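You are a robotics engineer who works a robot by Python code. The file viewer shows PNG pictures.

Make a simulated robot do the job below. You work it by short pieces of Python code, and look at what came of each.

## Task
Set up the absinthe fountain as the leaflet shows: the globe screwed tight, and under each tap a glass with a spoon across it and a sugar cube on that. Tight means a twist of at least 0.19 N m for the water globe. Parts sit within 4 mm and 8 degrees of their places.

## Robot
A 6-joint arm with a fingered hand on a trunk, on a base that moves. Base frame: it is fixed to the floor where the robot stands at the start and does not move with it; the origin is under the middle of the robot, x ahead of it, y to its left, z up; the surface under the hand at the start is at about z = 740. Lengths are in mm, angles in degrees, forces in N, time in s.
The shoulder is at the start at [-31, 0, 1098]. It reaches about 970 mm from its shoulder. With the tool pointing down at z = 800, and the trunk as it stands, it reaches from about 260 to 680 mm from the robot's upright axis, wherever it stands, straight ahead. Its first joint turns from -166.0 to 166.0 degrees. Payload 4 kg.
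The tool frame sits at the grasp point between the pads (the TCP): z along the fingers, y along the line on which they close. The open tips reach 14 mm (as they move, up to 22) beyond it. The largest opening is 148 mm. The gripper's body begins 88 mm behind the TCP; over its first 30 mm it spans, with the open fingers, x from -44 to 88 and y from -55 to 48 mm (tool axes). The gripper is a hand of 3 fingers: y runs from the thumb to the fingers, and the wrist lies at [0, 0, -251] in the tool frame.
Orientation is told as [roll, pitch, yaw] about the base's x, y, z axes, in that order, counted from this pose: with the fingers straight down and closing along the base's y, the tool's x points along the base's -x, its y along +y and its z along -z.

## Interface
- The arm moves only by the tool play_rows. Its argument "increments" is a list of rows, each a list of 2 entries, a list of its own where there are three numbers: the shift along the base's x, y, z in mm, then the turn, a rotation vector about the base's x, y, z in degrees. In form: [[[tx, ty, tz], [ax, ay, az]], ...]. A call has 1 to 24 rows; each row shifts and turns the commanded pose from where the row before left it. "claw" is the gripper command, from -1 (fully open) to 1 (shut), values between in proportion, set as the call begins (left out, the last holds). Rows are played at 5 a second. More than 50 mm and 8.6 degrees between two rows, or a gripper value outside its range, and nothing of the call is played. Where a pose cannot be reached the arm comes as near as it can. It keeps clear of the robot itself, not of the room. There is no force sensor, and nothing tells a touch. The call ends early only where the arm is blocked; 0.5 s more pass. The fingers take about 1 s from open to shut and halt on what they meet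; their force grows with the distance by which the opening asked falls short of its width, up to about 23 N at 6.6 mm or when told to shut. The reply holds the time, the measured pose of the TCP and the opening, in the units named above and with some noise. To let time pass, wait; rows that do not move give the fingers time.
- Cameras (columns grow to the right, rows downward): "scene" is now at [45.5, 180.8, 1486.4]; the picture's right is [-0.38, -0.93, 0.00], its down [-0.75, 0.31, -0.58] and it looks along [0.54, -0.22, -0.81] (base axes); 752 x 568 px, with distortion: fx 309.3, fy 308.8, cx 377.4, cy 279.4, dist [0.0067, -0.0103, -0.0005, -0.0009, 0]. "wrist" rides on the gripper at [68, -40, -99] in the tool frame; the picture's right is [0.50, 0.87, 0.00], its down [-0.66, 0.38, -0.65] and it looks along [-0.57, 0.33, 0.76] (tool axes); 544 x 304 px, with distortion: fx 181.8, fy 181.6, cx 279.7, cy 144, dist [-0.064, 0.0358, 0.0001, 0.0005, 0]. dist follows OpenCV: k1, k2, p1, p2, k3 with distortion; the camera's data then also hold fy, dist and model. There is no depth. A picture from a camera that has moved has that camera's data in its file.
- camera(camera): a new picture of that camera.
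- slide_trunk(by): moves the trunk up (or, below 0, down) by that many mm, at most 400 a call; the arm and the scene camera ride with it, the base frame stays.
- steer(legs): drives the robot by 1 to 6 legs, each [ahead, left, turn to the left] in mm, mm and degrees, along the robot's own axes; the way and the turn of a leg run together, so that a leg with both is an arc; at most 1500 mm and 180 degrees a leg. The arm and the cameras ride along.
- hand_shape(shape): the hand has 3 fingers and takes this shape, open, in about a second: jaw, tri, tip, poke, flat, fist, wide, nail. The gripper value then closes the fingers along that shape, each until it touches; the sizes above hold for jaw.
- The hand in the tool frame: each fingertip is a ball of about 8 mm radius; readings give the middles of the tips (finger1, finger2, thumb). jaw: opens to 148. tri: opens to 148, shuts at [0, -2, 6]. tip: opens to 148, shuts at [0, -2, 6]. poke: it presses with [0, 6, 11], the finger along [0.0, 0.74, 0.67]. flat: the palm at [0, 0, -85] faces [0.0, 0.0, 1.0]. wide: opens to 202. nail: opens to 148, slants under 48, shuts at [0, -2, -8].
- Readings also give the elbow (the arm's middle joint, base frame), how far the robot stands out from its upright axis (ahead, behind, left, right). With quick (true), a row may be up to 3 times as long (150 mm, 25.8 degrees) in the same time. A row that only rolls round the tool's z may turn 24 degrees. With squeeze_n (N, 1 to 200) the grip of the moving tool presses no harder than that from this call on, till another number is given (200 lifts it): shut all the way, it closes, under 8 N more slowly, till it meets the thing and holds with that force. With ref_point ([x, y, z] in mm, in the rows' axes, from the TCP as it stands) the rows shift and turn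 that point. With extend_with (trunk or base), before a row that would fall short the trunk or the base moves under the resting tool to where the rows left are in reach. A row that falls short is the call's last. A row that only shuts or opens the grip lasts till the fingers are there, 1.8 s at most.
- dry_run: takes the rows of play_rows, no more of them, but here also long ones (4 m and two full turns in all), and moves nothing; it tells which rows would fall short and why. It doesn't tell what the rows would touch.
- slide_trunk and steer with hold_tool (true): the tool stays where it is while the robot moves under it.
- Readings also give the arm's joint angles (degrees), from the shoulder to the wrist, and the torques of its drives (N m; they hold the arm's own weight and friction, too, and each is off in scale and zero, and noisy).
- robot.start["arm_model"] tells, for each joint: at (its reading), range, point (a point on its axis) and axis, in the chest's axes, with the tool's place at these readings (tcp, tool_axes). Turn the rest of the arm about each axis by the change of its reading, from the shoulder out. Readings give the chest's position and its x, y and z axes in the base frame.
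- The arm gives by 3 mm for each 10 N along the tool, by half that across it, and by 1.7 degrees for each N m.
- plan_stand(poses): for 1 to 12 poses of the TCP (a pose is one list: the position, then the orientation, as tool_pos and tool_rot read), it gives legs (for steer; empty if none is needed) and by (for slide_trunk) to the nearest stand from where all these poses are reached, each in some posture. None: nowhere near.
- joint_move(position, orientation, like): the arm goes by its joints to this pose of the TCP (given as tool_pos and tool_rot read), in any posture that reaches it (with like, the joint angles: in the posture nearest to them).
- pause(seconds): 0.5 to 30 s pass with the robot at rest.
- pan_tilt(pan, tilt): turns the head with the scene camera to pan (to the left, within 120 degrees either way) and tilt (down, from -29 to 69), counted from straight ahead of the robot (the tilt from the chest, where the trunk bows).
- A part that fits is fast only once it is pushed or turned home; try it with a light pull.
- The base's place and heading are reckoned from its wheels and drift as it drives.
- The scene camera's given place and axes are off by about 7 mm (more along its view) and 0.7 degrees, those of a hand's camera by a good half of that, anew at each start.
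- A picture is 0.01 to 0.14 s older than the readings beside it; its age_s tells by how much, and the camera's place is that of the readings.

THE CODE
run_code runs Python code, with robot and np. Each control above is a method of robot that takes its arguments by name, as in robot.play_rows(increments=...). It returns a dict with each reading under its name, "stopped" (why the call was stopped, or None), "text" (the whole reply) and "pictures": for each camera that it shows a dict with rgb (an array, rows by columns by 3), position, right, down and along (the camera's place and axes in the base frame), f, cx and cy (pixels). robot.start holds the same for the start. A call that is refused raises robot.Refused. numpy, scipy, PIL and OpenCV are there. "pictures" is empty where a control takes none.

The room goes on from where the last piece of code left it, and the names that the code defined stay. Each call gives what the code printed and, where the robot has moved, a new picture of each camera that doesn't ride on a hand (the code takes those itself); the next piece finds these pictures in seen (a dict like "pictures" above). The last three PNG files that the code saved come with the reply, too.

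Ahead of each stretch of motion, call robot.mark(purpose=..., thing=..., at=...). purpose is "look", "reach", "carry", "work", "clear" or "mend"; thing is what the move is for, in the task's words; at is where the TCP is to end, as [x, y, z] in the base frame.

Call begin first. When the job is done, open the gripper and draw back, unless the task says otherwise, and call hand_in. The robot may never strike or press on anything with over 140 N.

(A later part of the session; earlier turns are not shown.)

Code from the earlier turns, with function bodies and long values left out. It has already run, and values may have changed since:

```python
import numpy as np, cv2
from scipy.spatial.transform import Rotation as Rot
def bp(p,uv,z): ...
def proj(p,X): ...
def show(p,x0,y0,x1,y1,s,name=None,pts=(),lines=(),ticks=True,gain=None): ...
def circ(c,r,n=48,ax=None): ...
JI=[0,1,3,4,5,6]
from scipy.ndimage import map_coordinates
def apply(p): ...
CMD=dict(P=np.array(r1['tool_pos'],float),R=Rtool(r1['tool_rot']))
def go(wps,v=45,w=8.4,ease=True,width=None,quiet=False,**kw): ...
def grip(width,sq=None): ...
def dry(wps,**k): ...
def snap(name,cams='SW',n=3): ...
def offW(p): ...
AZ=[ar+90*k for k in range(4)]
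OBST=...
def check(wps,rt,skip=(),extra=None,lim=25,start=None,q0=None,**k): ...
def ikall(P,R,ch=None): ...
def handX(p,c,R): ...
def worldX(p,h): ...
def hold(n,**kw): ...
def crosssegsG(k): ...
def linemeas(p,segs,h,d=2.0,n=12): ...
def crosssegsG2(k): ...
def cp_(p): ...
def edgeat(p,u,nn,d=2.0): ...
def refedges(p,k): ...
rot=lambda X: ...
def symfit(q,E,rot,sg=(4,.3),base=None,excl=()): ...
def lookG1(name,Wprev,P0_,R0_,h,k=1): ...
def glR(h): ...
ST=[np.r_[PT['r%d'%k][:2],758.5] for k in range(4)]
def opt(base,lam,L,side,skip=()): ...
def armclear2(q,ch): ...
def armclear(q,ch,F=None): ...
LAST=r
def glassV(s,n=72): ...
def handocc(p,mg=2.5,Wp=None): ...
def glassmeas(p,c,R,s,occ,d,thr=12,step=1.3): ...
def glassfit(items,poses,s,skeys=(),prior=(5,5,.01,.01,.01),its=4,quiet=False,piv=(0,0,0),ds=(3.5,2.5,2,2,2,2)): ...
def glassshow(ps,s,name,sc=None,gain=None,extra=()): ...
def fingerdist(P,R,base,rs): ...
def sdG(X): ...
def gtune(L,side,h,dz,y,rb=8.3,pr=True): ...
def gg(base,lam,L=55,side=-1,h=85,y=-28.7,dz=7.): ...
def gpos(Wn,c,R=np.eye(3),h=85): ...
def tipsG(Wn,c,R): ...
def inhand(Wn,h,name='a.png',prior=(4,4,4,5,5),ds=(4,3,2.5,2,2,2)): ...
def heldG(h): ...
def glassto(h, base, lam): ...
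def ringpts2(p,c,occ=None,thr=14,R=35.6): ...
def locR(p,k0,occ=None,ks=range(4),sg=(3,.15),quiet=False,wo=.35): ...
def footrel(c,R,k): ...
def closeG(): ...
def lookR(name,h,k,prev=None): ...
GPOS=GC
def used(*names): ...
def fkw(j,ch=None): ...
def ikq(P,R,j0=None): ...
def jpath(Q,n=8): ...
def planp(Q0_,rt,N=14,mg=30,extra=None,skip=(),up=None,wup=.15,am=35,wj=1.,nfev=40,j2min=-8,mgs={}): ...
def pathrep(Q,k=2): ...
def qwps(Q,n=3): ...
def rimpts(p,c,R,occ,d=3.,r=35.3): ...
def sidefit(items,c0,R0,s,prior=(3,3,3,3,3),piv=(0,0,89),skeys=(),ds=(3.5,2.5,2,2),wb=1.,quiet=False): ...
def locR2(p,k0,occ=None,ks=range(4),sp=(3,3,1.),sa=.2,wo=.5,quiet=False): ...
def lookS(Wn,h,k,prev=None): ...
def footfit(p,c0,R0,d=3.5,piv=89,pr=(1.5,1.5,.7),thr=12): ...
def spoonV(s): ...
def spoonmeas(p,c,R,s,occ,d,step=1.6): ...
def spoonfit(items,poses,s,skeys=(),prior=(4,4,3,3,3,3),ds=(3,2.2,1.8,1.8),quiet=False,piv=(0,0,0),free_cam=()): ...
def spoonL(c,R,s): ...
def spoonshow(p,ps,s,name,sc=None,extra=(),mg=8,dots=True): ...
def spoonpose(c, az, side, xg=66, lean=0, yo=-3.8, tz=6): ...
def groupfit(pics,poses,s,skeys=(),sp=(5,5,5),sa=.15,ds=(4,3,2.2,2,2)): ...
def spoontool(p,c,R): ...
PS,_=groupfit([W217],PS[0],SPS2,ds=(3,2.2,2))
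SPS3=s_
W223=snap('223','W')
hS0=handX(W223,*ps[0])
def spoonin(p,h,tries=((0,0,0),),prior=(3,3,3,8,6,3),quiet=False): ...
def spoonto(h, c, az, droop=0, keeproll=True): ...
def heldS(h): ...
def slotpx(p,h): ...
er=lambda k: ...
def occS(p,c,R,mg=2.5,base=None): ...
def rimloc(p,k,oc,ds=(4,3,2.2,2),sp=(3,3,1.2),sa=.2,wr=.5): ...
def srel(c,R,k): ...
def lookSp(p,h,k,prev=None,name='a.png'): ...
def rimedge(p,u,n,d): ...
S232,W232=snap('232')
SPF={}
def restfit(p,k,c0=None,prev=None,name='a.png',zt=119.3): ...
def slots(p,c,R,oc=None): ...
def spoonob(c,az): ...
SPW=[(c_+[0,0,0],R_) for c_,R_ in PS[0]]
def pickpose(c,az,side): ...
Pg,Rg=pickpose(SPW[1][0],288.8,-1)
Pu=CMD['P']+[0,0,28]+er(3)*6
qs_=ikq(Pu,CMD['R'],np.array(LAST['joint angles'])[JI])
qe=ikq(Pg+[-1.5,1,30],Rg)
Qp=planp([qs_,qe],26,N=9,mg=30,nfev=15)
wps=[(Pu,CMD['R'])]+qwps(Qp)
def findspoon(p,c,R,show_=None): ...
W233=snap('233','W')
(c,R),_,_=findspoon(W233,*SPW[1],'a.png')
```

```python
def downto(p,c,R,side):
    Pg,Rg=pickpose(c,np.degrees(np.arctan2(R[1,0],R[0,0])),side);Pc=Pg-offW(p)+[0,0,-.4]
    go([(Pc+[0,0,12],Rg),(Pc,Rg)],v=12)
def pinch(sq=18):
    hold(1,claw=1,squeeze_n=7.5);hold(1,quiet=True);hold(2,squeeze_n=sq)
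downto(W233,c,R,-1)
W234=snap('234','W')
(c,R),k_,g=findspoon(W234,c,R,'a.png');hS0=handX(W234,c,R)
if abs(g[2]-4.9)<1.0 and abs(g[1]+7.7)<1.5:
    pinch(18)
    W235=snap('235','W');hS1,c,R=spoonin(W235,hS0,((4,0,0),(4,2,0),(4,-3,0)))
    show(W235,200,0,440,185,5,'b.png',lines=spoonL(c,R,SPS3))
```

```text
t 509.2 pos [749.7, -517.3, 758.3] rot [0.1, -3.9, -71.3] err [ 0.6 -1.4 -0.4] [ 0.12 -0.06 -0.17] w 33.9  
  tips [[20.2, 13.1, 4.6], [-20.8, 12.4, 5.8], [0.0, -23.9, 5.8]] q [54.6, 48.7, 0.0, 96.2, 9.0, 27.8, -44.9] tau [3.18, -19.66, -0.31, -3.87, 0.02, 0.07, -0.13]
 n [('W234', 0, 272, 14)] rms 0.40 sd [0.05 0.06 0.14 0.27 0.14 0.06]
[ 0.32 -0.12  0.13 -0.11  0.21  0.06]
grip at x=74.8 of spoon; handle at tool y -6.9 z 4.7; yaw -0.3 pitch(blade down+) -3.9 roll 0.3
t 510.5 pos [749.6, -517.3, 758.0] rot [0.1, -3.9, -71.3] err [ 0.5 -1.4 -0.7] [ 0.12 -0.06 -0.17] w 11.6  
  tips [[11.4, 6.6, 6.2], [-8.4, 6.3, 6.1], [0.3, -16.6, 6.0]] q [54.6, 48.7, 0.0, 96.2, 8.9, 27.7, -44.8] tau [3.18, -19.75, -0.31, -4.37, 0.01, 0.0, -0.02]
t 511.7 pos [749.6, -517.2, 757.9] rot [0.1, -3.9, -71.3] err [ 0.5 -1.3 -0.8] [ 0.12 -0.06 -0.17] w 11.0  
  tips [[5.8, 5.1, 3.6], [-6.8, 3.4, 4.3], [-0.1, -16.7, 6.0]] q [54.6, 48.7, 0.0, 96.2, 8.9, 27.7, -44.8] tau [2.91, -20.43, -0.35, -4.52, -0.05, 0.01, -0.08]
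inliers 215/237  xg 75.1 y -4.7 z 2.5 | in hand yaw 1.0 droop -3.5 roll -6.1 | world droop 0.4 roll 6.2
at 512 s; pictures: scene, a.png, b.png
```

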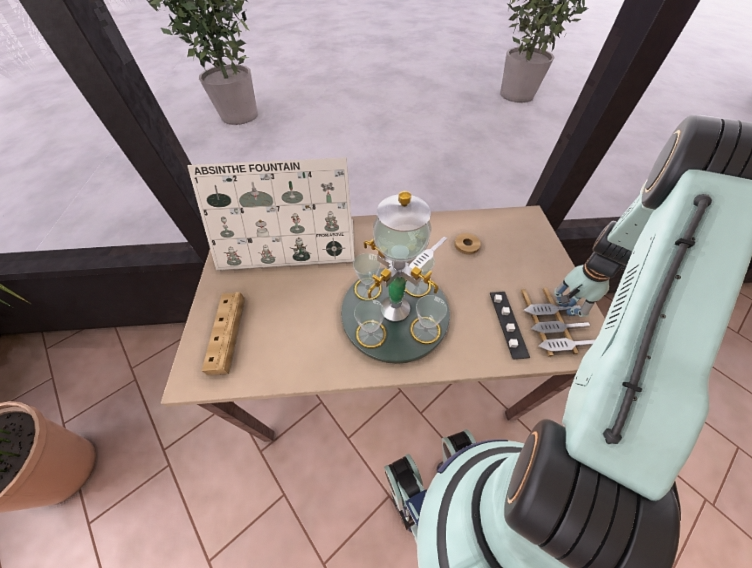

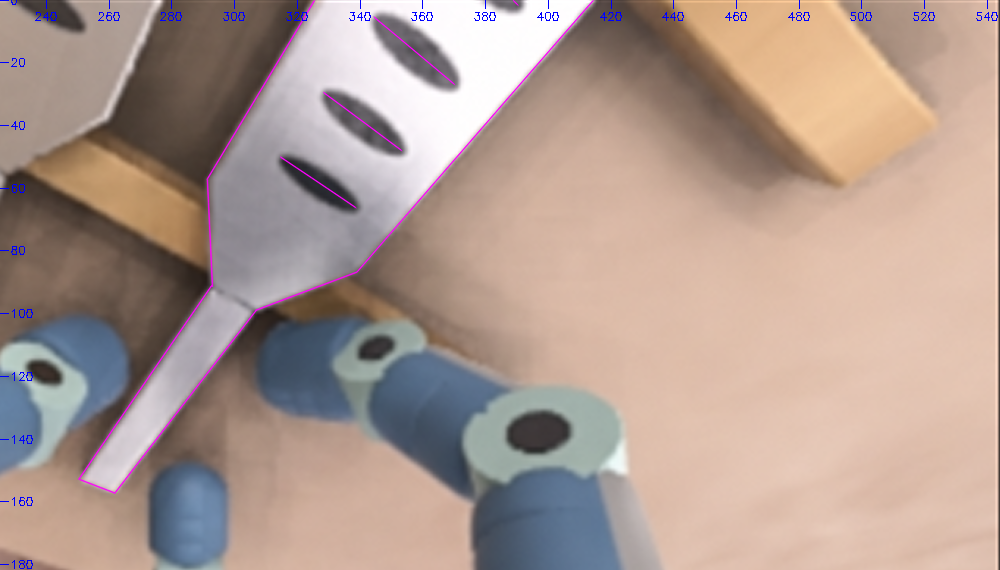

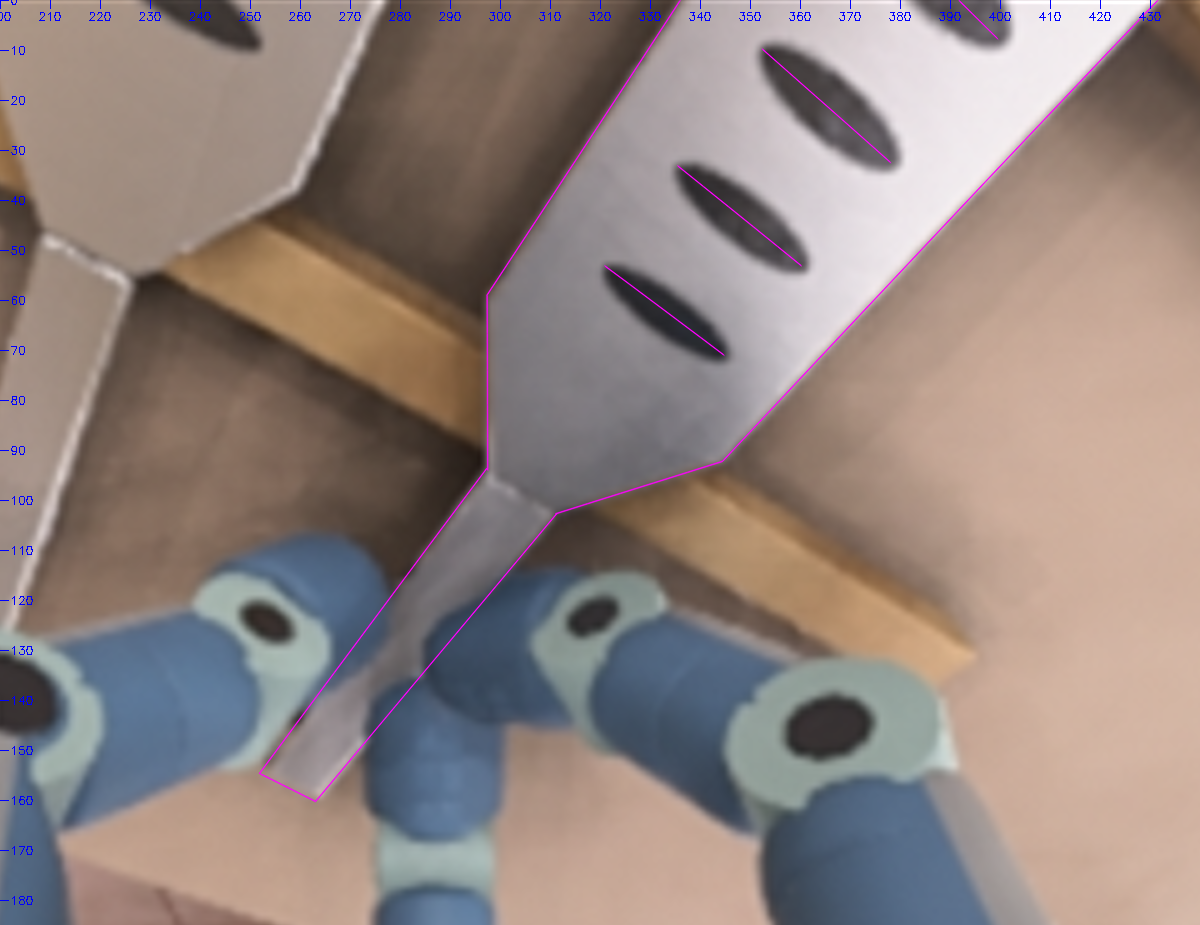

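```python
robot.mark(purpose='carry',thing='spoon',at=spoonpose(ST[2]+[0,0,117],AZ[2],-1,xg=75)[0].round(0).tolist())
go([(CMD['P']+[0,0,18],CMD['R'])],v=6,ease=False)
W236=snap('236','W')
hS2,c,R=spoonin(W236,hS1,((0,0,0),(0,3,0),(0,6,0),(0,9,0)));print([round(float((c+R@[x,0,0])[2]),1) for x in (-50,-30,0,40,72,110)])
print({k:np.round(np.r_[v[0],v[1:]],2).tolist() for k,v in slots(W236,c,R).items()})
show(W236,200,0,440,185,5,'a.png',lines=spoonL(c,R,SPS3))
```

```text
t 512.8 pos [749.7, -517.0, 776.0] rot [0.1, -3.9, -71.3] err [ 0.6 -1.1 -0.7] [ 0.12 -0.06 -0.17] w 11.0  
  tips [[5.8, 4.0, 4.1], [-6.8, 3.4, 4.3], [-0.1, -16.7, 6.0]] q [54.8, 46.6, 0.0, 96.9, 8.5, 29.2, -44.5] tau [2.94, -20.56, 0.07, -4.67, -0.08, 0.11, -0.08]
inliers 191/222  xg 75.4 y -5.5 z 3.8 | in hand yaw 1.3 droop 1.1 roll -8.9 | world droop 5.0 roll 8.9
[760.7, 762.4, 765.0, 768.5, 771.3, 774.5]
{0: [-0.14, -0.07, 8.35, 2.19, -0.51], 1: [10.75, -0.0, 8.3, 2.16, -0.77], 2: [21.63, 0.09, 8.15, 2.1, -0.91]}
at 513 s; pictures: scene, a.png
```

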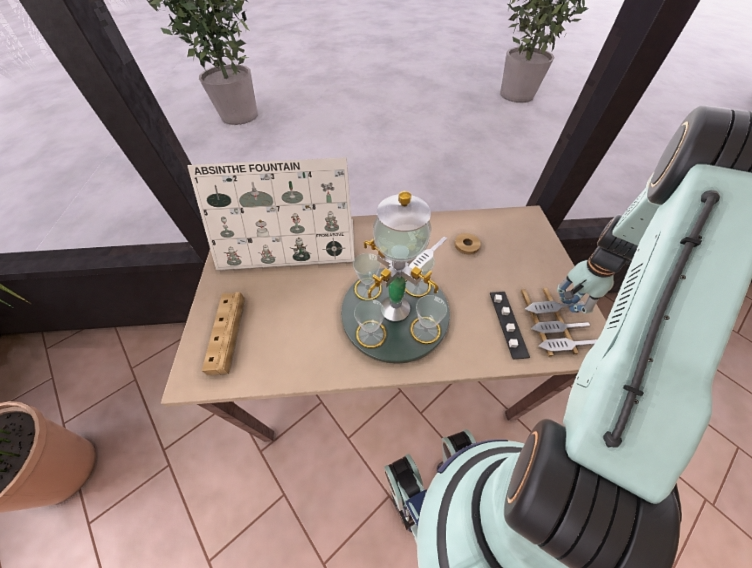

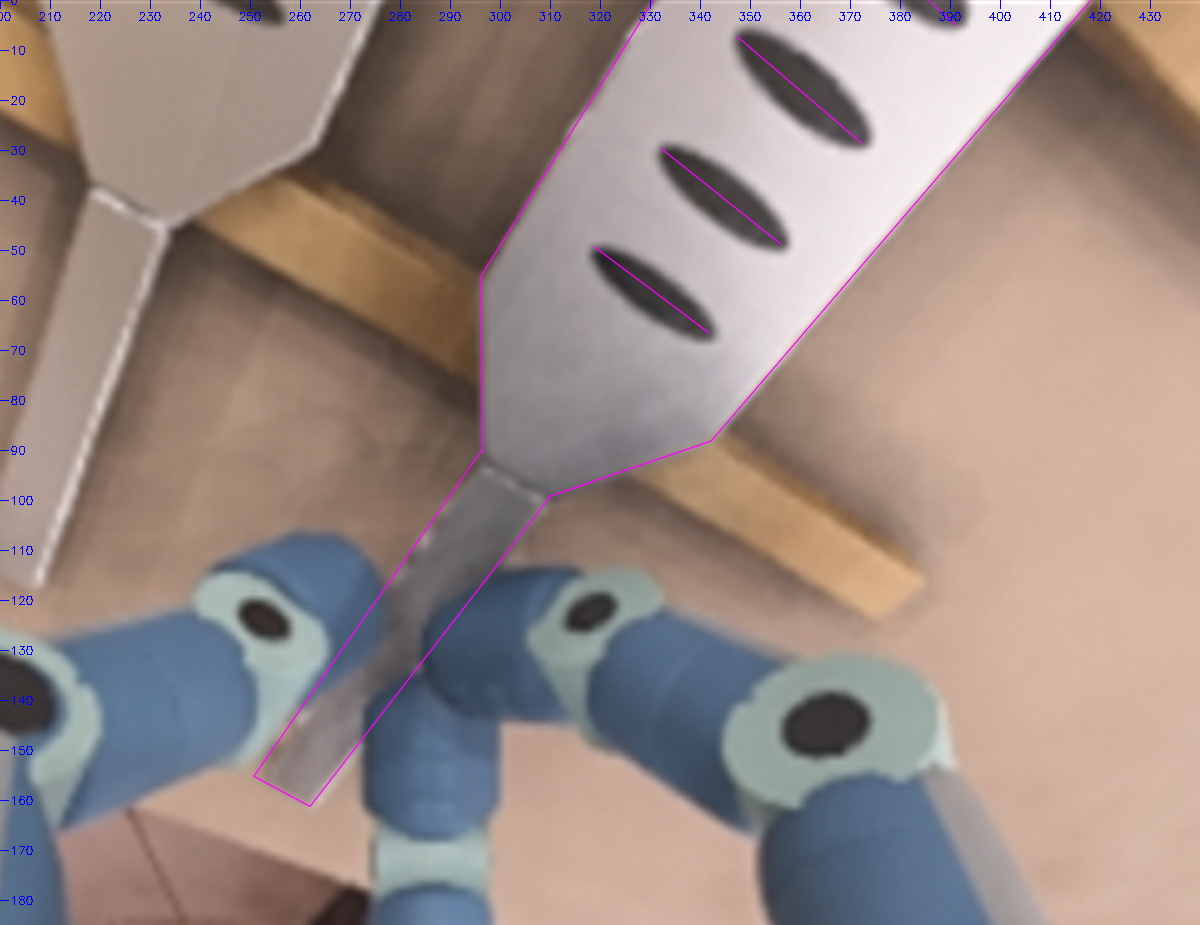

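```python
def plancarry(h,k,via=(),N=10,**kw):
    ex=heldS(h);cT=GPOS[k]+[0,0,117.3]+np.array([-.5,2.2,0])
    Pa,Ra=spoonto(h,cT+er(k)*62+[0,0,32],AZ[k]);Pb,Rb=spoonto(h,cT+er(k)*25+[0,0,21],AZ[k]);Pe,Re=spoonto(h,cT+[0,0,9],AZ[k])
    P0=CMD['P']+[0,0,20];qs_=ikq(P0,CMD['R'],np.array(LAST['joint angles'])[JI])
    Qp=planp([qs_]+list(via)+[ikq(Pa,Ra)],[8,8,15],N=N,mg=32,extra=ex,nfev=25,mgs={'G%d'%k:28},up=h[1][:,2],wup=.3,**kw);pathrep(Qp,2)
    wps=[(P0,CMD['R'])]+qwps(Qp)+[(Pb,Rb),(Pe,Re)]
    check(wps,[8,8,15],extra=ex,lim=35,v=30,w=5);return wps
wps=plancarry(hS2,2);dry(wps,v=30,w=5)
```

```text
[ 749. -516.  797.] [199.   4. 109.] [ 55.  44.  98.   8.  31. -44.]
[ 687. -459.  825.] [192.   9.   4.] [ 51.  37. 105.   6.  40. -33.]
[ 651. -411.  854.] [184.   9. 356.] [ 48.  29. 115.   8.  40. -23.]
[ 615. -365.  879.] [176.   9. 348.] [ 44.  21. 123.  11.  38. -13.]
[ 575. -323.  899.] [167.   9. 339.] [ 39.  14. 131.  14.  38.  -2.]
[ 536. -287.  908.] [159.   8. 331.] [ 33.   7. 139.  16.  34.  10.]
[ 521. -273.  910.] [155.   5. 320.] [ 30.   4. 144.  16.  29.  17.]
rows 17 ikerr 0.0 armclear 78 qmin [ 20.   4.  98.   6.  27. -45.] qmax [ 55.  45. 143.  16.  40.  27.] maxstep 4.1
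   {'table': (32.4, 'held', [749.0, -516.0, 789.0]), 'stem': (26.3, 'held', [549.0, -218.0, 887.0]), 'tray': (33.7, 'held', [749.0, -516.0, 789.0]), 'spoons': (17.4, 'held', [749.0, -516.0, 789.0]), 'T2': (19.0, 'cam', [549.0, -218.0, 887.0]), 'G2': (7.9, 'held', [549.0, -218.0, 887.0])}
every row is in reach
fingertips at the last pose, as now bent (base frame): [[556.0, -215.0, 882.0], [551.0, -226.0, 882.0], [535.0, -212.0, 881.0]]
at 513 s; pictures: scene
```

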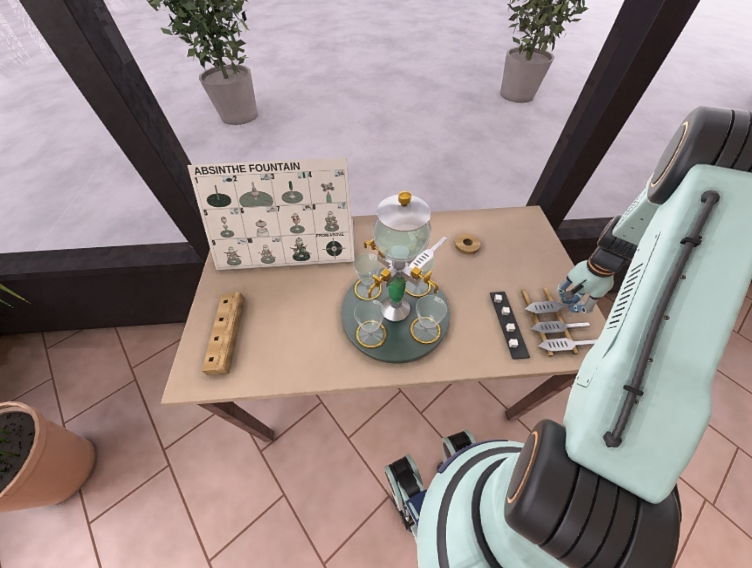

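```python
go(wps,v=30,w=5)
S237,W237=snap('237')
locR2(W237,2,occS(W237,*worldX(W237,hS2)))
hS3,c,R,d=lookSp(W237,hS2,2)
print({k:np.round(np.r_[v[0],v[1:]],2).tolist() for k,v in slots(W237,*worldX(W237,hS2)).items()})
locR2(S237,2,None,sp=(2,2,1),sa=.15,wo=1)
show(S237,395,280,495,360,10,'c.png',lines=spoonL(c,R,SPS3)+[circ(GPOS[k]+[0,0,116.1],36.1) for k in range(4)])
```

```text
t 516.7 pos [550.4, -218.9, 885.6] rot [-4.6, 1.0, -115.0] err [ 1.7 -1.  -1. ] [-0.12  0.25  0.07] w 11.0  
  tips [[5.7, 4.8, 4.2], [-5.3, 4.8, 3.9], [0.6, -15.3, 5.8]] q [20.6, 11.6, 0.0, 136.8, 15.3, 27.0, 26.4] tau [1.25, -11.6, -0.54, -3.59, 0.05, 0.09, -0.03]
locR2 W237 [(2, 12), (3, 8)] [-0.64 -1.34 -0.28] [-0.01 -0.08  0.04] rms 0.29
rimloc W237 85 [(2, 13), (3, 7)] [ 0.82 -1.42 -1.12] [-0.04 -0.25 -0.2 ] rms 0.94
old: spoon rel glass: radial -1.8 tang 1.1 z 8.0 | az err -0.0 droop 0.4 roll 3.9 | xy [1.8 1.2]
inliers 193/226  xg 75.3 y -4.3 z 2.8 | in hand yaw 0.6 droop 3.8 roll -2.8 | world droop 3.0 roll -2.1
spoon rel glass: radial -1.7 tang 1.1 z 5.4 | az err 0.9 droop 3.0 roll -2.1 | xy [1.7 1. ]
hand off [ 2.3 -1.  -1. ]
{0: [0.56, -0.75, 8.0, 2.07, -0.21], 1: [10.78, -0.42, 7.99, 2.08, -0.39], 2: [21.17, -0.12, 7.95, 2.07, -0.85]}
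locR2 S237 [(0, 46), (1, 68), (2, 66), (3, 29)] [ 0.24 -0.36 -0.17] [-0.07  0.07 -0.  ] rms 0.25
at 517 s; pictures: scene, a.png, c.png
```

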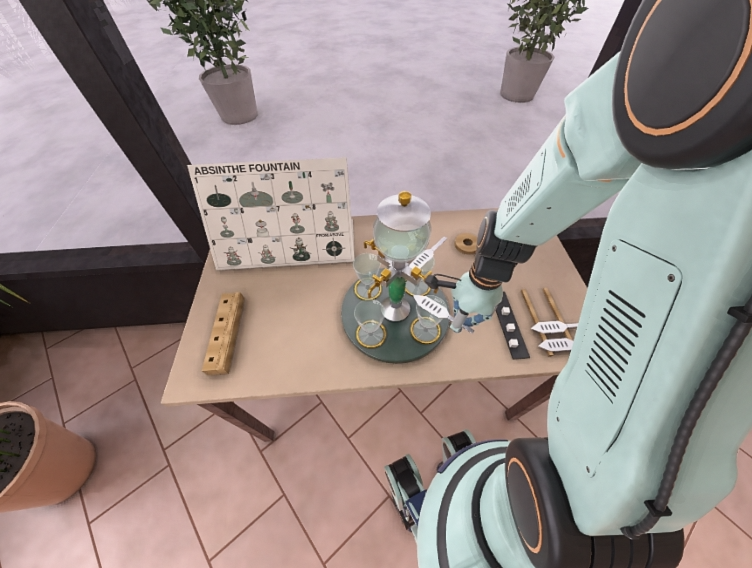

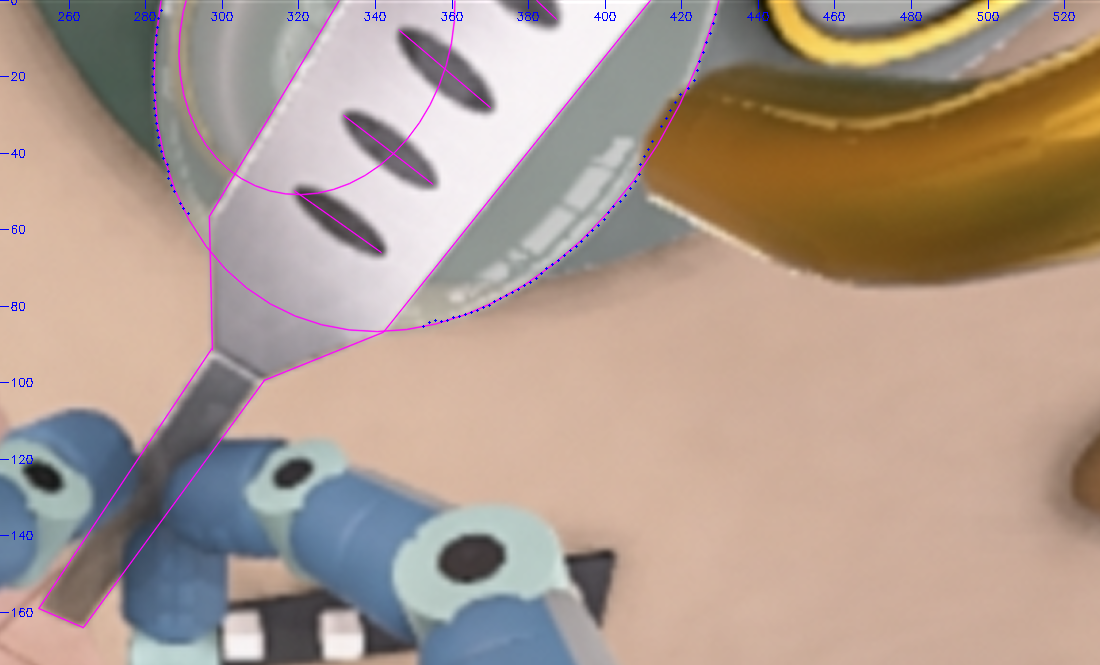

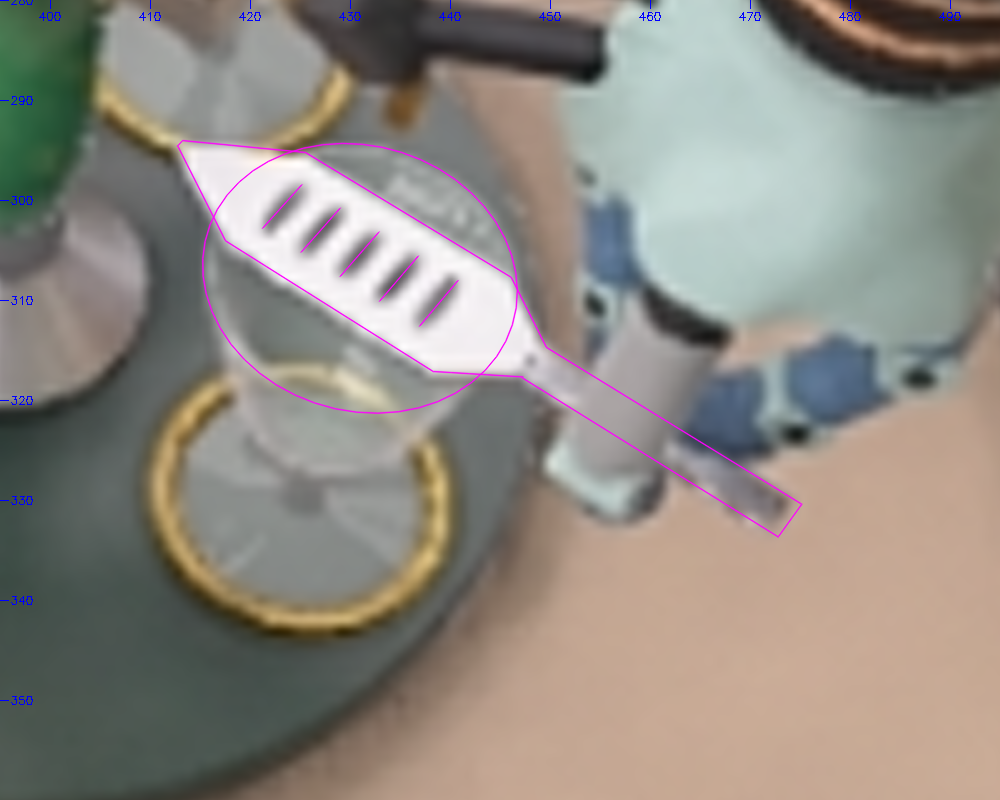

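```python
go([(CMD['P']+[-1.5,-.9,-2],CMD['R']),(CMD['P']+[-1.7,-1.0,-7.0],CMD['R'])],v=3,ease=False)
S238,W238=snap('238')
hS4,c,R,d=lookSp(W238,hS3,2,W237)
locR2(S238,2,None,sp=(2,2,1),sa=.15,wo=1)
ps,_=spoonfit([(S238,0,None)],[(c,R)],SPS3,prior=(3,3,.1,.1,.1,2),ds=(2.6,2.2,2));srel(*ps[0],2)
```

```text
t 517.5 pos [546.9, -219.8, 877.2] rot [-4.7, 1.1, -115.0] err [-0.1 -0.9 -2.4] [0.02 0.3  0.07] w 11.0  
  tips [[5.7, 4.8, 4.2], [-5.3, 4.8, 3.9], [0.6, -15.3, 5.8]] q [20.6, 12.5, 0.0, 137.5, 16.5, 25.5, 25.2] tau [0.89, -12.51, -0.37, -3.59, 0.03, 0.12, -0.15]
rimloc W238 88 [(2, 12)] [ 0.69 -2.07 -0.31] [-0.03 -0.39 -0.17] rms 0.65
old: spoon rel glass: radial 0.5 tang -0.7 z -2.1 | az err 0.9 droop 3.0 roll -2.2 | xy [-0.8 -0.2]
inliers 193/219  xg 75.4 y -4.4 z 2.9 | in hand yaw 0.5 droop 1.0 roll -5.4 | world droop 0.2 roll 0.4
spoon rel glass: radial 0.4 tang -0.6 z 1.5 | az err 0.7 droop 0.2 roll 0.4 | xy [-0.7 -0.1]
hand off [ 1.4 -1.2 -1.6]
locR2 S238 [(0, 46), (1, 69), (2, 66), (3, 33)] [ 0.2  -0.5  -0.13] [-0.07  0.06  0.  ] rms 0.23
 n [('S238', 0, 67, 25)] rms 0.98 sd [0.14 0.15 0.1  0.1  0.1  0.19]
spoon rel glass: radial -0.1 tang -1.1 z 1.5 | az err 1.0 droop 0.2 roll 0.4 | xy [-0.9  0.6]
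at 518 s; pictures: scene, a.png
```

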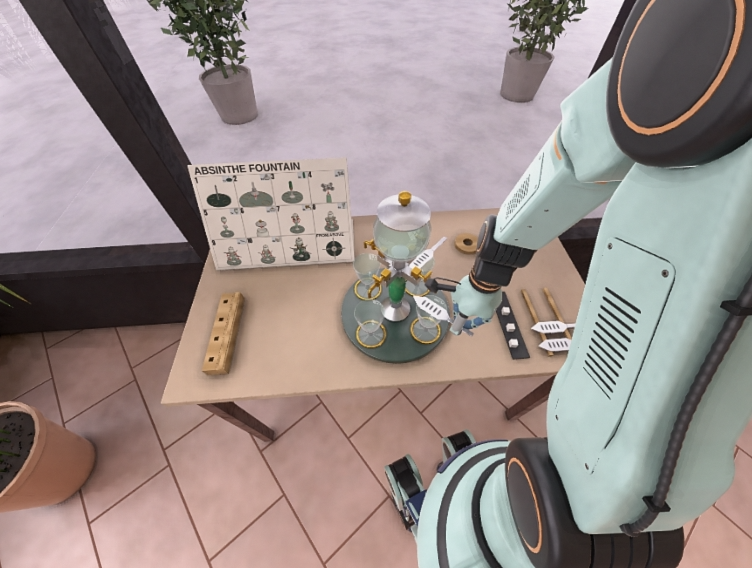

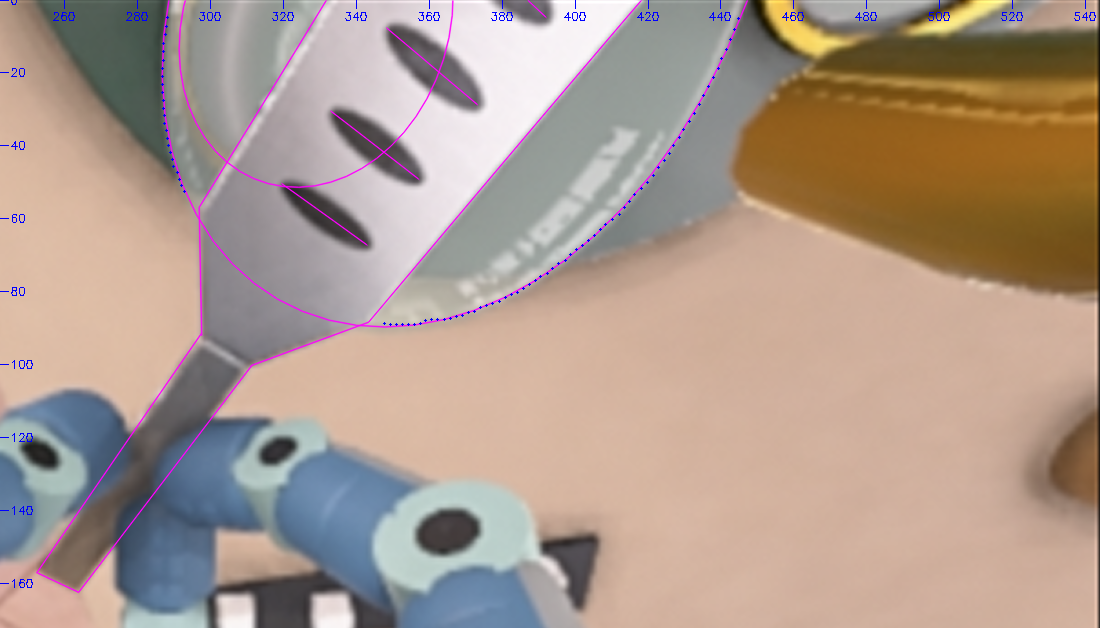

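```python
Pu=CMD['P']+[0,0,28]+er(2)*6
robot.mark(purpose='clear',thing='spoon',at=Pu.round(0).tolist())
grip(28,200)
S239,W239=snap('239')
def restslots(p,k,prev=None,zt=118.):
    R0=Rot.from_euler('z',AZ[k],degrees=True).as_matrix();c0=GPOS[k]+[0,0,zt]
    if prev is not None: p['ex']=prev['ex'].copy();apply(p)
    rimloc(p,k,occS(p,c0,R0,4));o=slots(p,c0,R0,handocc(p,1));ks=np.array(list(o));C=np.array([o[j][0] for j in ks])
    A=np.polyfit(ks,C,1);print('slots',ks,'centre radial %.1f tang %.1f pitch %.2f az err %.1f'%(A[1,0],A[1,1],np.hypot(*A[0]),np.degrees(np.arctan2(A[0,1],A[0,0]))))
    R=Rot.from_euler('z',AZ[k]+np.degrees(np.arctan2(A[0,1],A[0,0])),degrees=True).as_matrix();return c0+R0@np.r_[A[1],0],R
SPF[3]=restslots(W232,3);SPF[2]=restslots(W239,2,W238)
OBST['S2']=spoonob(SPF[2][0],AZ[2])
show(W239,240,0,460,175,5,'a.png',lines=spoonL(*SPF[2],SPS3)+[circ(GPOS[2]+[0,0,115.6],36.1)])
Pg,Rg=pickpose(SPW[2][0]+[-.8,-.5,-.5],288.8,1);print(ikall(Pg,Rg),LAST['joint angles'])
qs_=ikq(Pu,CMD['R'],np.array(LAST['joint angles'])[JI]);qe=ikq(Pg+[0,0,30],Rg)
Qp=planp([qs_,qe],26,N=12,mg=30,nfev=15);pathrep(Qp,2)
wps=[(Pu,CMD['R'])]+qwps(Qp)
q=check(wps,24,lim=30,v=40,w=8.4)
```

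```text
t 518.7 pos [546.9, -219.7, 877.5] rot [-4.7, 1.1, -115.0] err [-0.1 -0.8 -2.1] [0.02 0.3  0.07] w 28.7  
  tips [[18.5, 10.8, 5.5], [-17.7, 10.9, 6.3], [-0.4, -21.7, 4.8]] q [20.6, 12.5, 0.0, 137.5, 16.5, 25.5, 25.2] tau [0.75, -11.69, -0.27, -3.59, 0.01, 0.09, -0.04]
rimloc W232 72 [(3, 14)] [-0.36 -2.92 -1.09] [-0.02  0.18  0.11] rms 0.45
slots [0 1 2] centre radial 1.1 tang 0.8 pitch 10.67 az err -2.5
rimloc W239 84 [(2, 11)] [ 0.35 -1.81 -0.99] [-0.06 -0.4  -0.17] rms 0.64
slots [0 1 2] centre radial 0.2 tang -0.7 pitch 10.69 az err -0.1
[ 59.  45. 108.  13.  20. 126.] [20.6, 12.5, 0.0, 137.5, 16.5, 25.5, 25.2]
[ 544. -224.  908.] [155.   5. 320.] [ 21.   7. 138.  14.  30.  27.]
[ 577. -264.  915.] [134.   4. 324.] [ 29.   9. 134.  13.  33.  43.]
[ 604. -308.  904.] [113.   3. 335.] [ 36.  13. 130.  12.  33.  58.]
[ 628. -356.  883.] [ 92.   2. 353.] [ 42.  19. 126.  12.  31.  72.]
[ 649. -405.  858.] [71.  2. 25.] [ 47.  25. 122.  11.  29.  88.]
[ 667. -457.  831.] [50.  2. 71.] [ 53.  31. 117.  11.  27. 103.]
[ 681. -509.  802.] [ 29.   3. 101.] [ 57.  38. 112.  12.  24. 119.]
[ 688. -536.  788.] [ 19.   4. 109.] [ 60.  41. 109.  12.  23. 127.]
rows 18 ikerr 0.0 armclear 84 qmin [ 21.   7. 109.  11.  23.  26.] qmax [ 60.  41. 138.  15.  34. 127.] maxstep 2.4
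   {'spoons': (17.9, 'f2tip', [688.0, -536.0, 788.0]), 'T2': (24.5, 'cam', [546.0, -221.0, 891.0]), 'G2': (17.3, 'f1tip', [546.0, -221.0, 891.0]), 'S2': (5.2, 'f1tip', [546.0, -221.0, 891.0])}
at 519 s; pictures: scene, a.png
```

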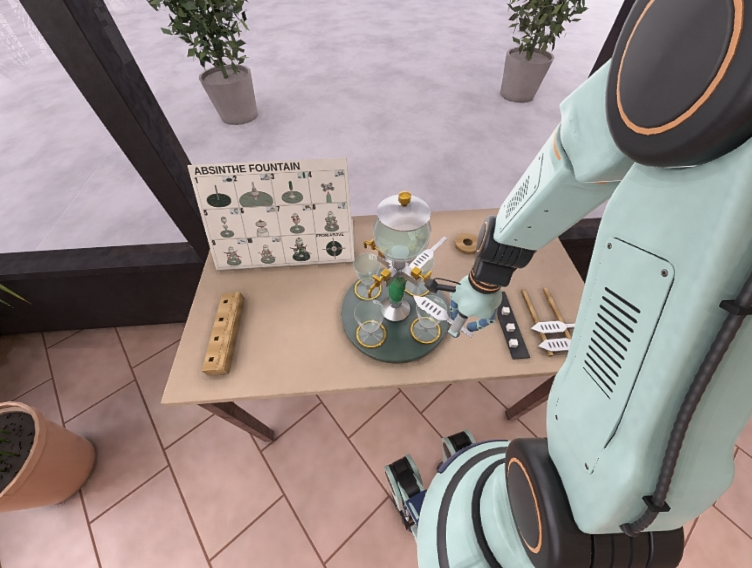

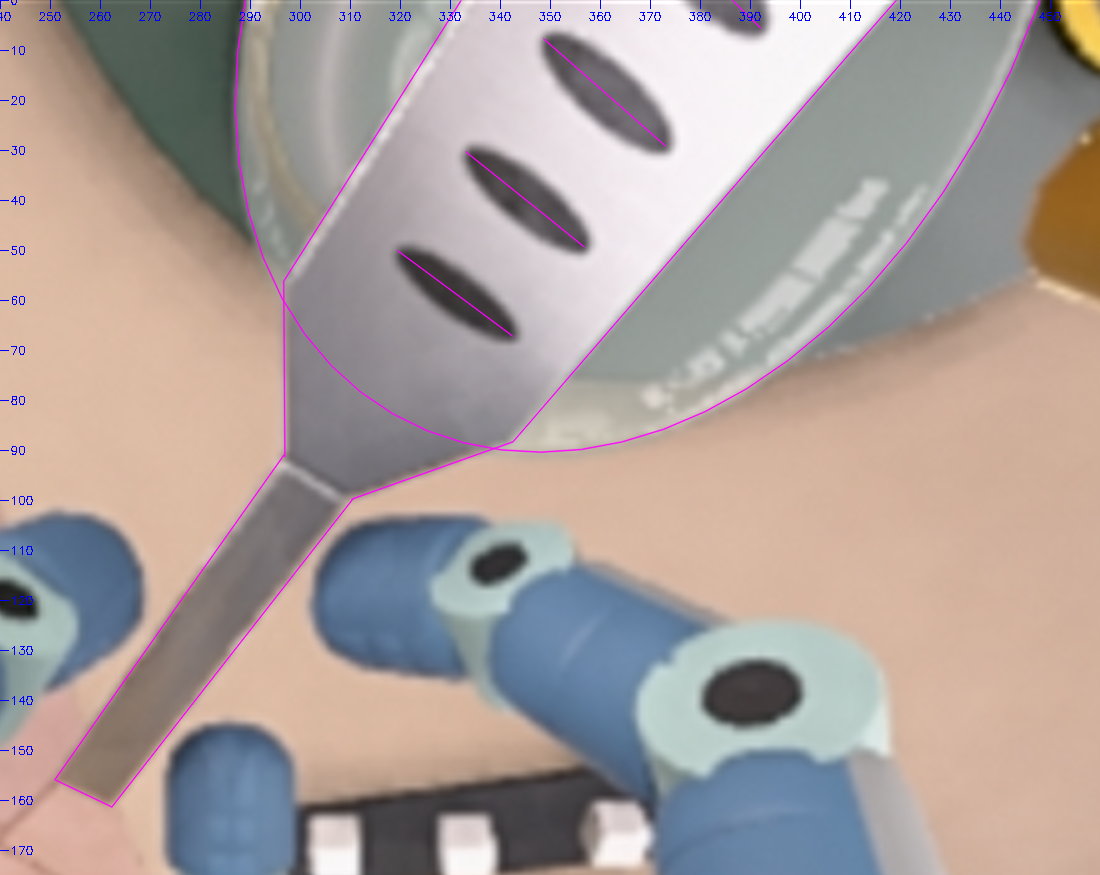

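```python
go([(Pu,CMD['R'])],v=15)
robot.mark(purpose='reach',thing='spoon',at=Pg.round(0).tolist())
go(wps[1:],v=40,w=8.4,width=33)
W240=snap('240','W')
(c,R),_,_=findspoon(W240,*SPW[2],'a.png');print(c.round(1),offW(W240))
show(W240,0,0,544,304,2.5,'b.png',lines=spoonL(c,R,SPS3)+spoonL(*SPW[3],SPS3))
```

```text
t 519.5 pos [544.3, -226.6, 906.5] rot [-4.6, 1.3, -115.1] err [-0.  -2.3 -1.1] [ 0.15  0.12 -0.03] w 28.6  
  tips [[18.5, 10.8, 5.5], [-18.8, 11.5, 6.1], [-0.4, -21.7, 4.8]] q [21.8, 7.5, 0.0, 137.8, 14.4, 30.0, 26.4] tau [1.01, -10.42, -0.36, -4.19, -0.08, 0.22, 0.03]
t 523.6 pos [688.3, -537.8, 787.4] rot [-0.2, 4.1, 109.0] err [ 0.6 -1.6 -0.6] [ 0.01 -0.25  0.26] w 32.5  
  tips [[21.1, 12.6, 6.1], [-20.8, 12.3, 6.5], [-0.4, -24.3, 6.3]] q [59.6, 41.5, 0.0, 108.3, 12.1, 23.2, 126.8] tau [2.7, -18.66, -0.54, -3.64, -0.17, -0.1, -0.04]
 n [('W240', 0, 142, 25)] rms 0.49 sd [0.25 0.14 0.52 0.28 0.24 0.08]
[-0.8  -0.73  0.79 -0.01 -0.54  0.57]
grip at x=78.9 of spoon; handle at tool y -5.8 z 31.4; yaw -0.3 pitch(blade down+) -3.6 roll 0.4
[ 670.5 -463.4  753.7] [ 2.44 -1.49 -2.22]
at 524 s; pictures: scene, a.png, b.png
```

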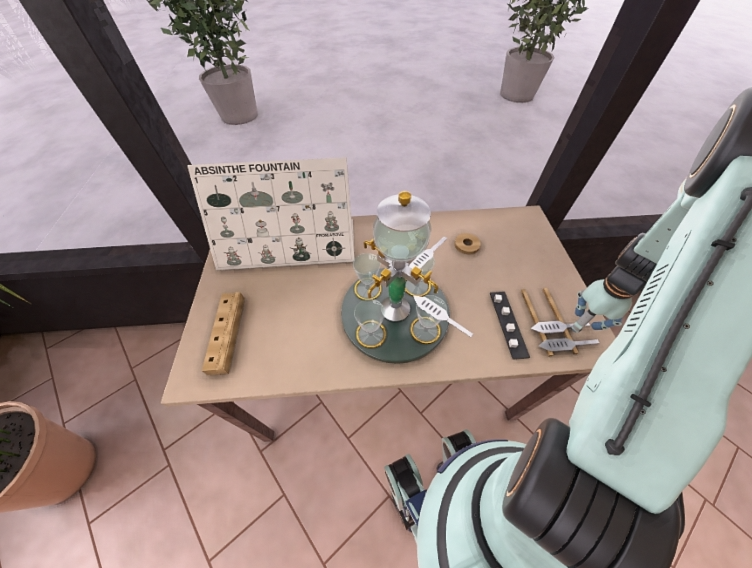

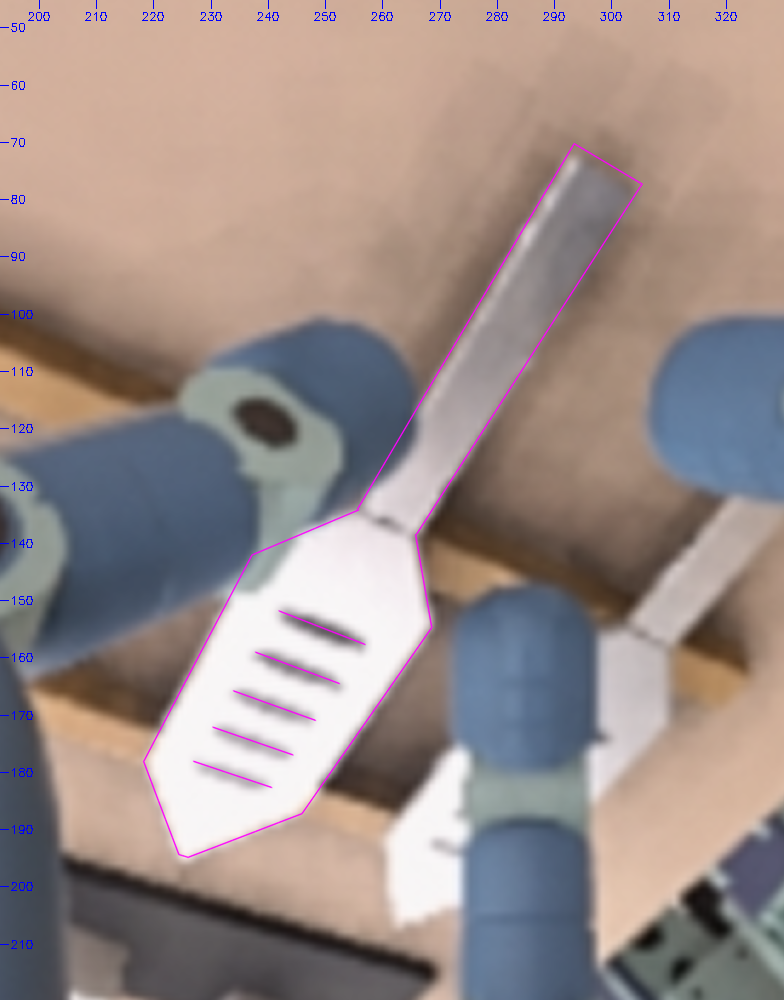

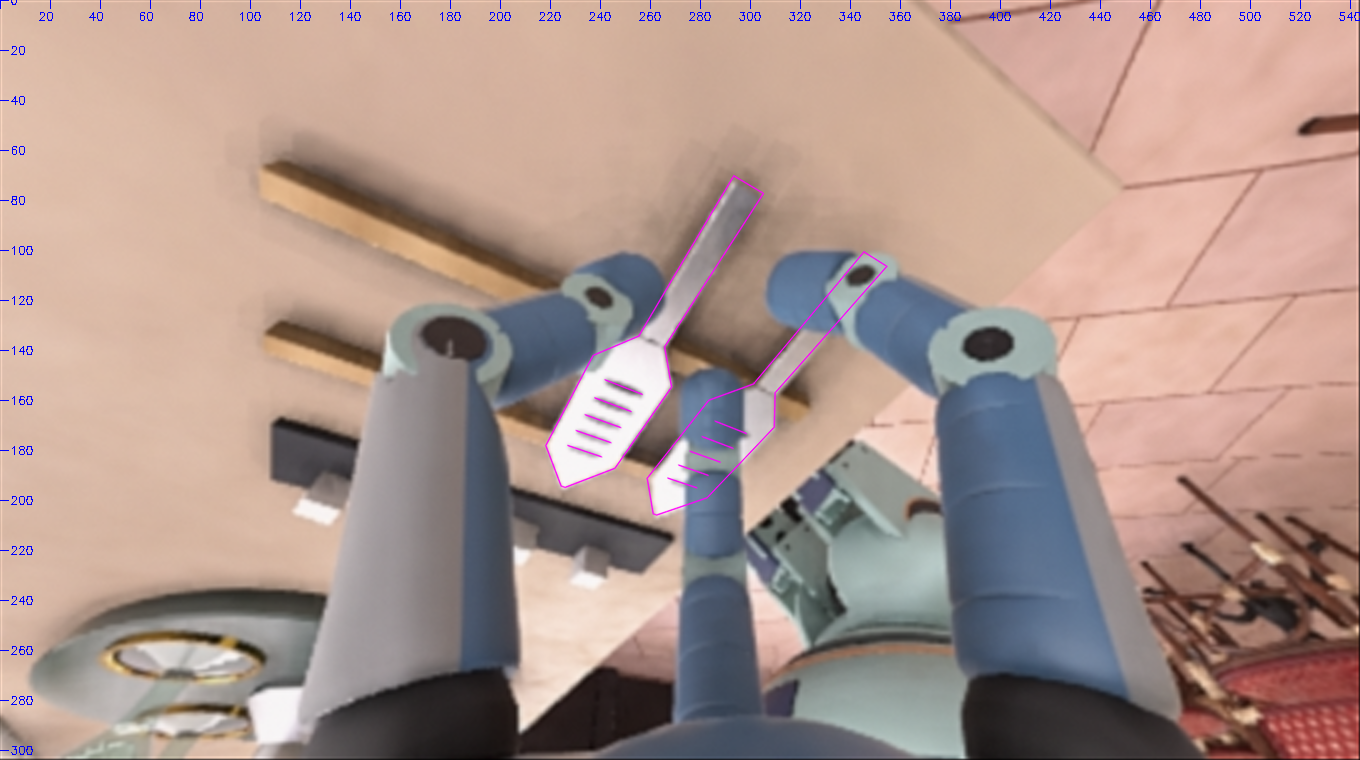

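```python
def downto(p,c,R,side,z=758.7):
    Pg,Rg=pickpose(c,np.degrees(np.arctan2(R[1,0],R[0,0])),side);Pc=Pg-offW(p);print(Pc);Pc[2]=z
    go([(Pc+[0,0,12],Rg),(Pc,Rg)],v=12)
downto(W240,c,R,1)
W241=snap('241','W')
(c,R),k_,g=findspoon(W241,c,R,'a.png');hS0=handX(W241,c,R);print(c.round(1),offW(W241))
ps,_=spoonfit([(W241,0,handocc(W241,2))],[(c,R)],SPS3,prior=(4,4,1.5,.05,.05,1.),ds=(3,2.2,2),piv=(70,0,0));spoontool(W241,*ps[0])
```

```text
[ 685.01 -533.77  760.85]
t 524.8 pos [686.3, -534.4, 759.0] rot [-0.2, 4.0, 109.1] err [ 1.3 -0.6  0.3] [ 0.11 -0.21 -0.14] w 32.5  
  tips [[21.1, 12.6, 6.1], [-17.7, 10.7, 5.5], [-0.4, -24.3, 6.3]] q [58.9, 44.8, 0.0, 107.9, 13.6, 20.3, 125.7] tau [2.57, -16.84, -0.64, -3.02, 0.14, 0.15, -0.04]
 n [('W241', 0, 181, 25)] rms 0.62 sd [0.16 0.11 0.35 0.48 0.19 0.08]
[-0.67 -0.26  0.14 -1.24  0.37 -0.32]
grip at x=74.4 of spoon; handle at tool y -6.7 z 5.4; yaw 0.0 pitch(blade down+) -3.9 roll 1.6
[ 670.4 -462.7  754.3] [ 3.1  -1.07  1.24]
 n [('W241', 0, 181, 25)] rms 0.55 sd [0.11 0.05 0.15 0.05 0.05 0.05]
grip at x=74.4 of spoon; handle at tool y -6.7 z 5.4; yaw 0.0 pitch(blade down+) -3.9 roll 1.6
at 525 s; pictures: scene, a.png
```

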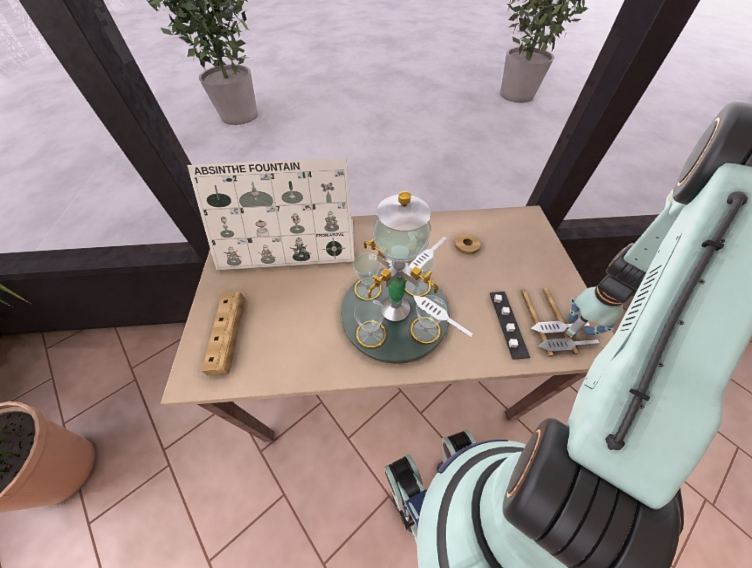

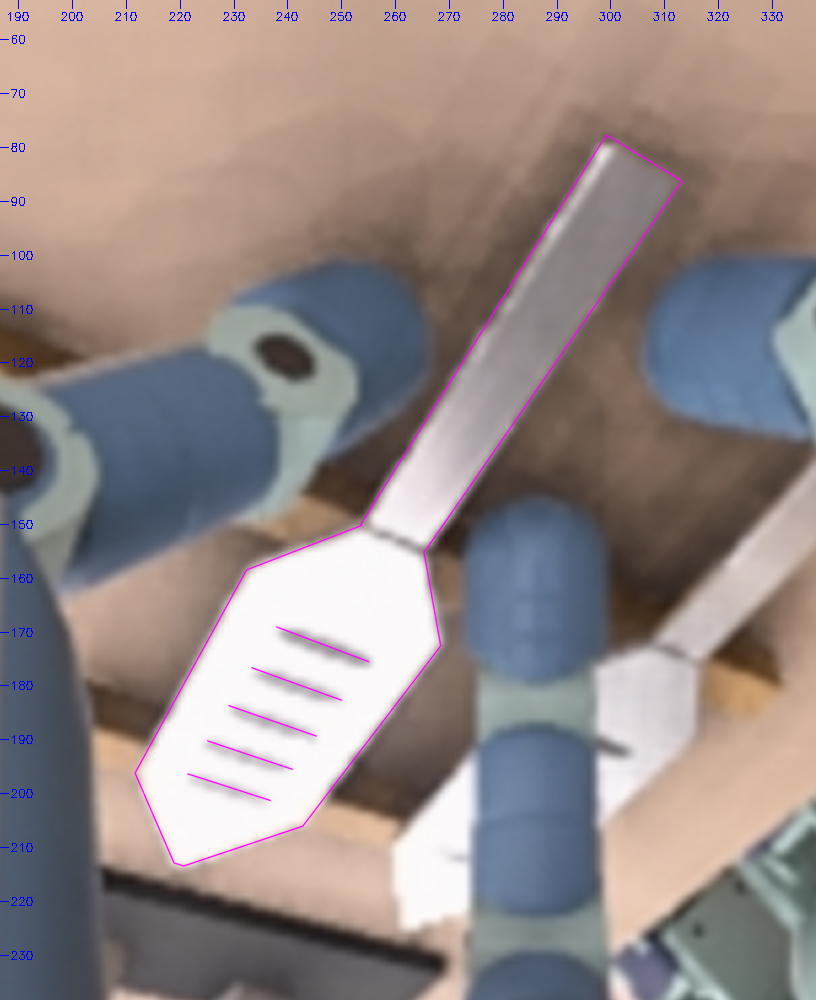

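```python
pinch(18)
W242=snap('242','W');hS1,c,R=spoonin(W242,hS0,((3,0,0),(3,2,0),(3,-3,0),(3,0,5),(3,0,-5)))
gz=(hS1[0]+hS1[1]@[75,0,0])[2];print(gz)
robot.mark(purpose='carry',thing='spoon',at=spoonpose(ST[0]+[0,0,117],AZ[0],1,xg=75)[0].round(0).tolist())
if abs(np.degrees(np.arcsin(R[2,0])))<4:
    go([(CMD['P']+[0,0,18],CMD['R'])],v=6,ease=False)
    W243=snap('243','W')
    hS2,c,R=spoonin(W243,hS1,((0,0,0),(0,3,0),(0,6,0),(0,9,0)));print([round(float((c+R@[x,0,0])[2]),1) for x in (-50,-30,0,40,72,110)])
    show(W243,180,60,340,240,5,'a.png',lines=spoonL(c,R,SPS3))
else: show(W242,180,60,340,240,5,'a.png',lines=spoonL(c,R,SPS3))
```

```text
t 526.1 pos [686.5, -534.7, 757.8] rot [-0.2, 4.1, 109.1] err [ 1.5 -0.9 -0.9] [ 0.01 -0.25 -0.14] w 11.6  
  tips [[8.5, 5.1, 6.8], [-10.5, 7.5, 6.0], [-0.3, -18.1, 6.2]] q [58.9, 44.9, 0.0, 108.0, 13.7, 20.0, 125.7] tau [2.75, -18.97, -0.46, -3.85, 0.04, 0.03, -0.05]
t 527.4 pos [686.5, -534.7, 757.7] rot [-0.2, 4.1, 109.1] err [ 1.5 -0.9 -1. ] [ 0.01 -0.25 -0.14] w 11.6  
  tips [[5.6, 3.8, 4.3], [-5.1, 4.1, 3.4], [0.6, -16.3, 5.5]] q [58.9, 44.9, 0.0, 108.0, 13.7, 20.1, 125.7] tau [3.06, -18.85, 0.0, -3.71, -0.09, -0.07, -0.05]
inliers 126/134  xg 75.3 y -5.1 z 4.3 | in hand yaw -0.7 droop -4.6 roll 6.4 | world droop -0.4 roll -6.3
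4.323009316719395
t 528.4 pos [686.0, -534.4, 777.8] rot [-0.1, 4.3, 109.0] err [ 1.  -0.6  1.1] [-0.21 -0.22 -0.25] w 10.4  
  tips [[5.4, 2.6, 4.9], [-5.9, 3.2, 4.5], [0.0, -17.6, 5.8]] q [59.2, 42.5, 0.0, 108.8, 12.7, 21.7, 126.4] tau [2.77, -17.56, -0.33, -4.46, -0.11, 0.03, -0.04]
inliers 125/136  xg 74.4 y -5.9 z 2.9 | in hand yaw -0.6 droop -0.0 roll 6.1 | world droop 4.2 roll -5.8
[764.5, 765.9, 768.1, 771.0, 773.3, 776.1]
at 528 s; pictures: scene, a.png
```

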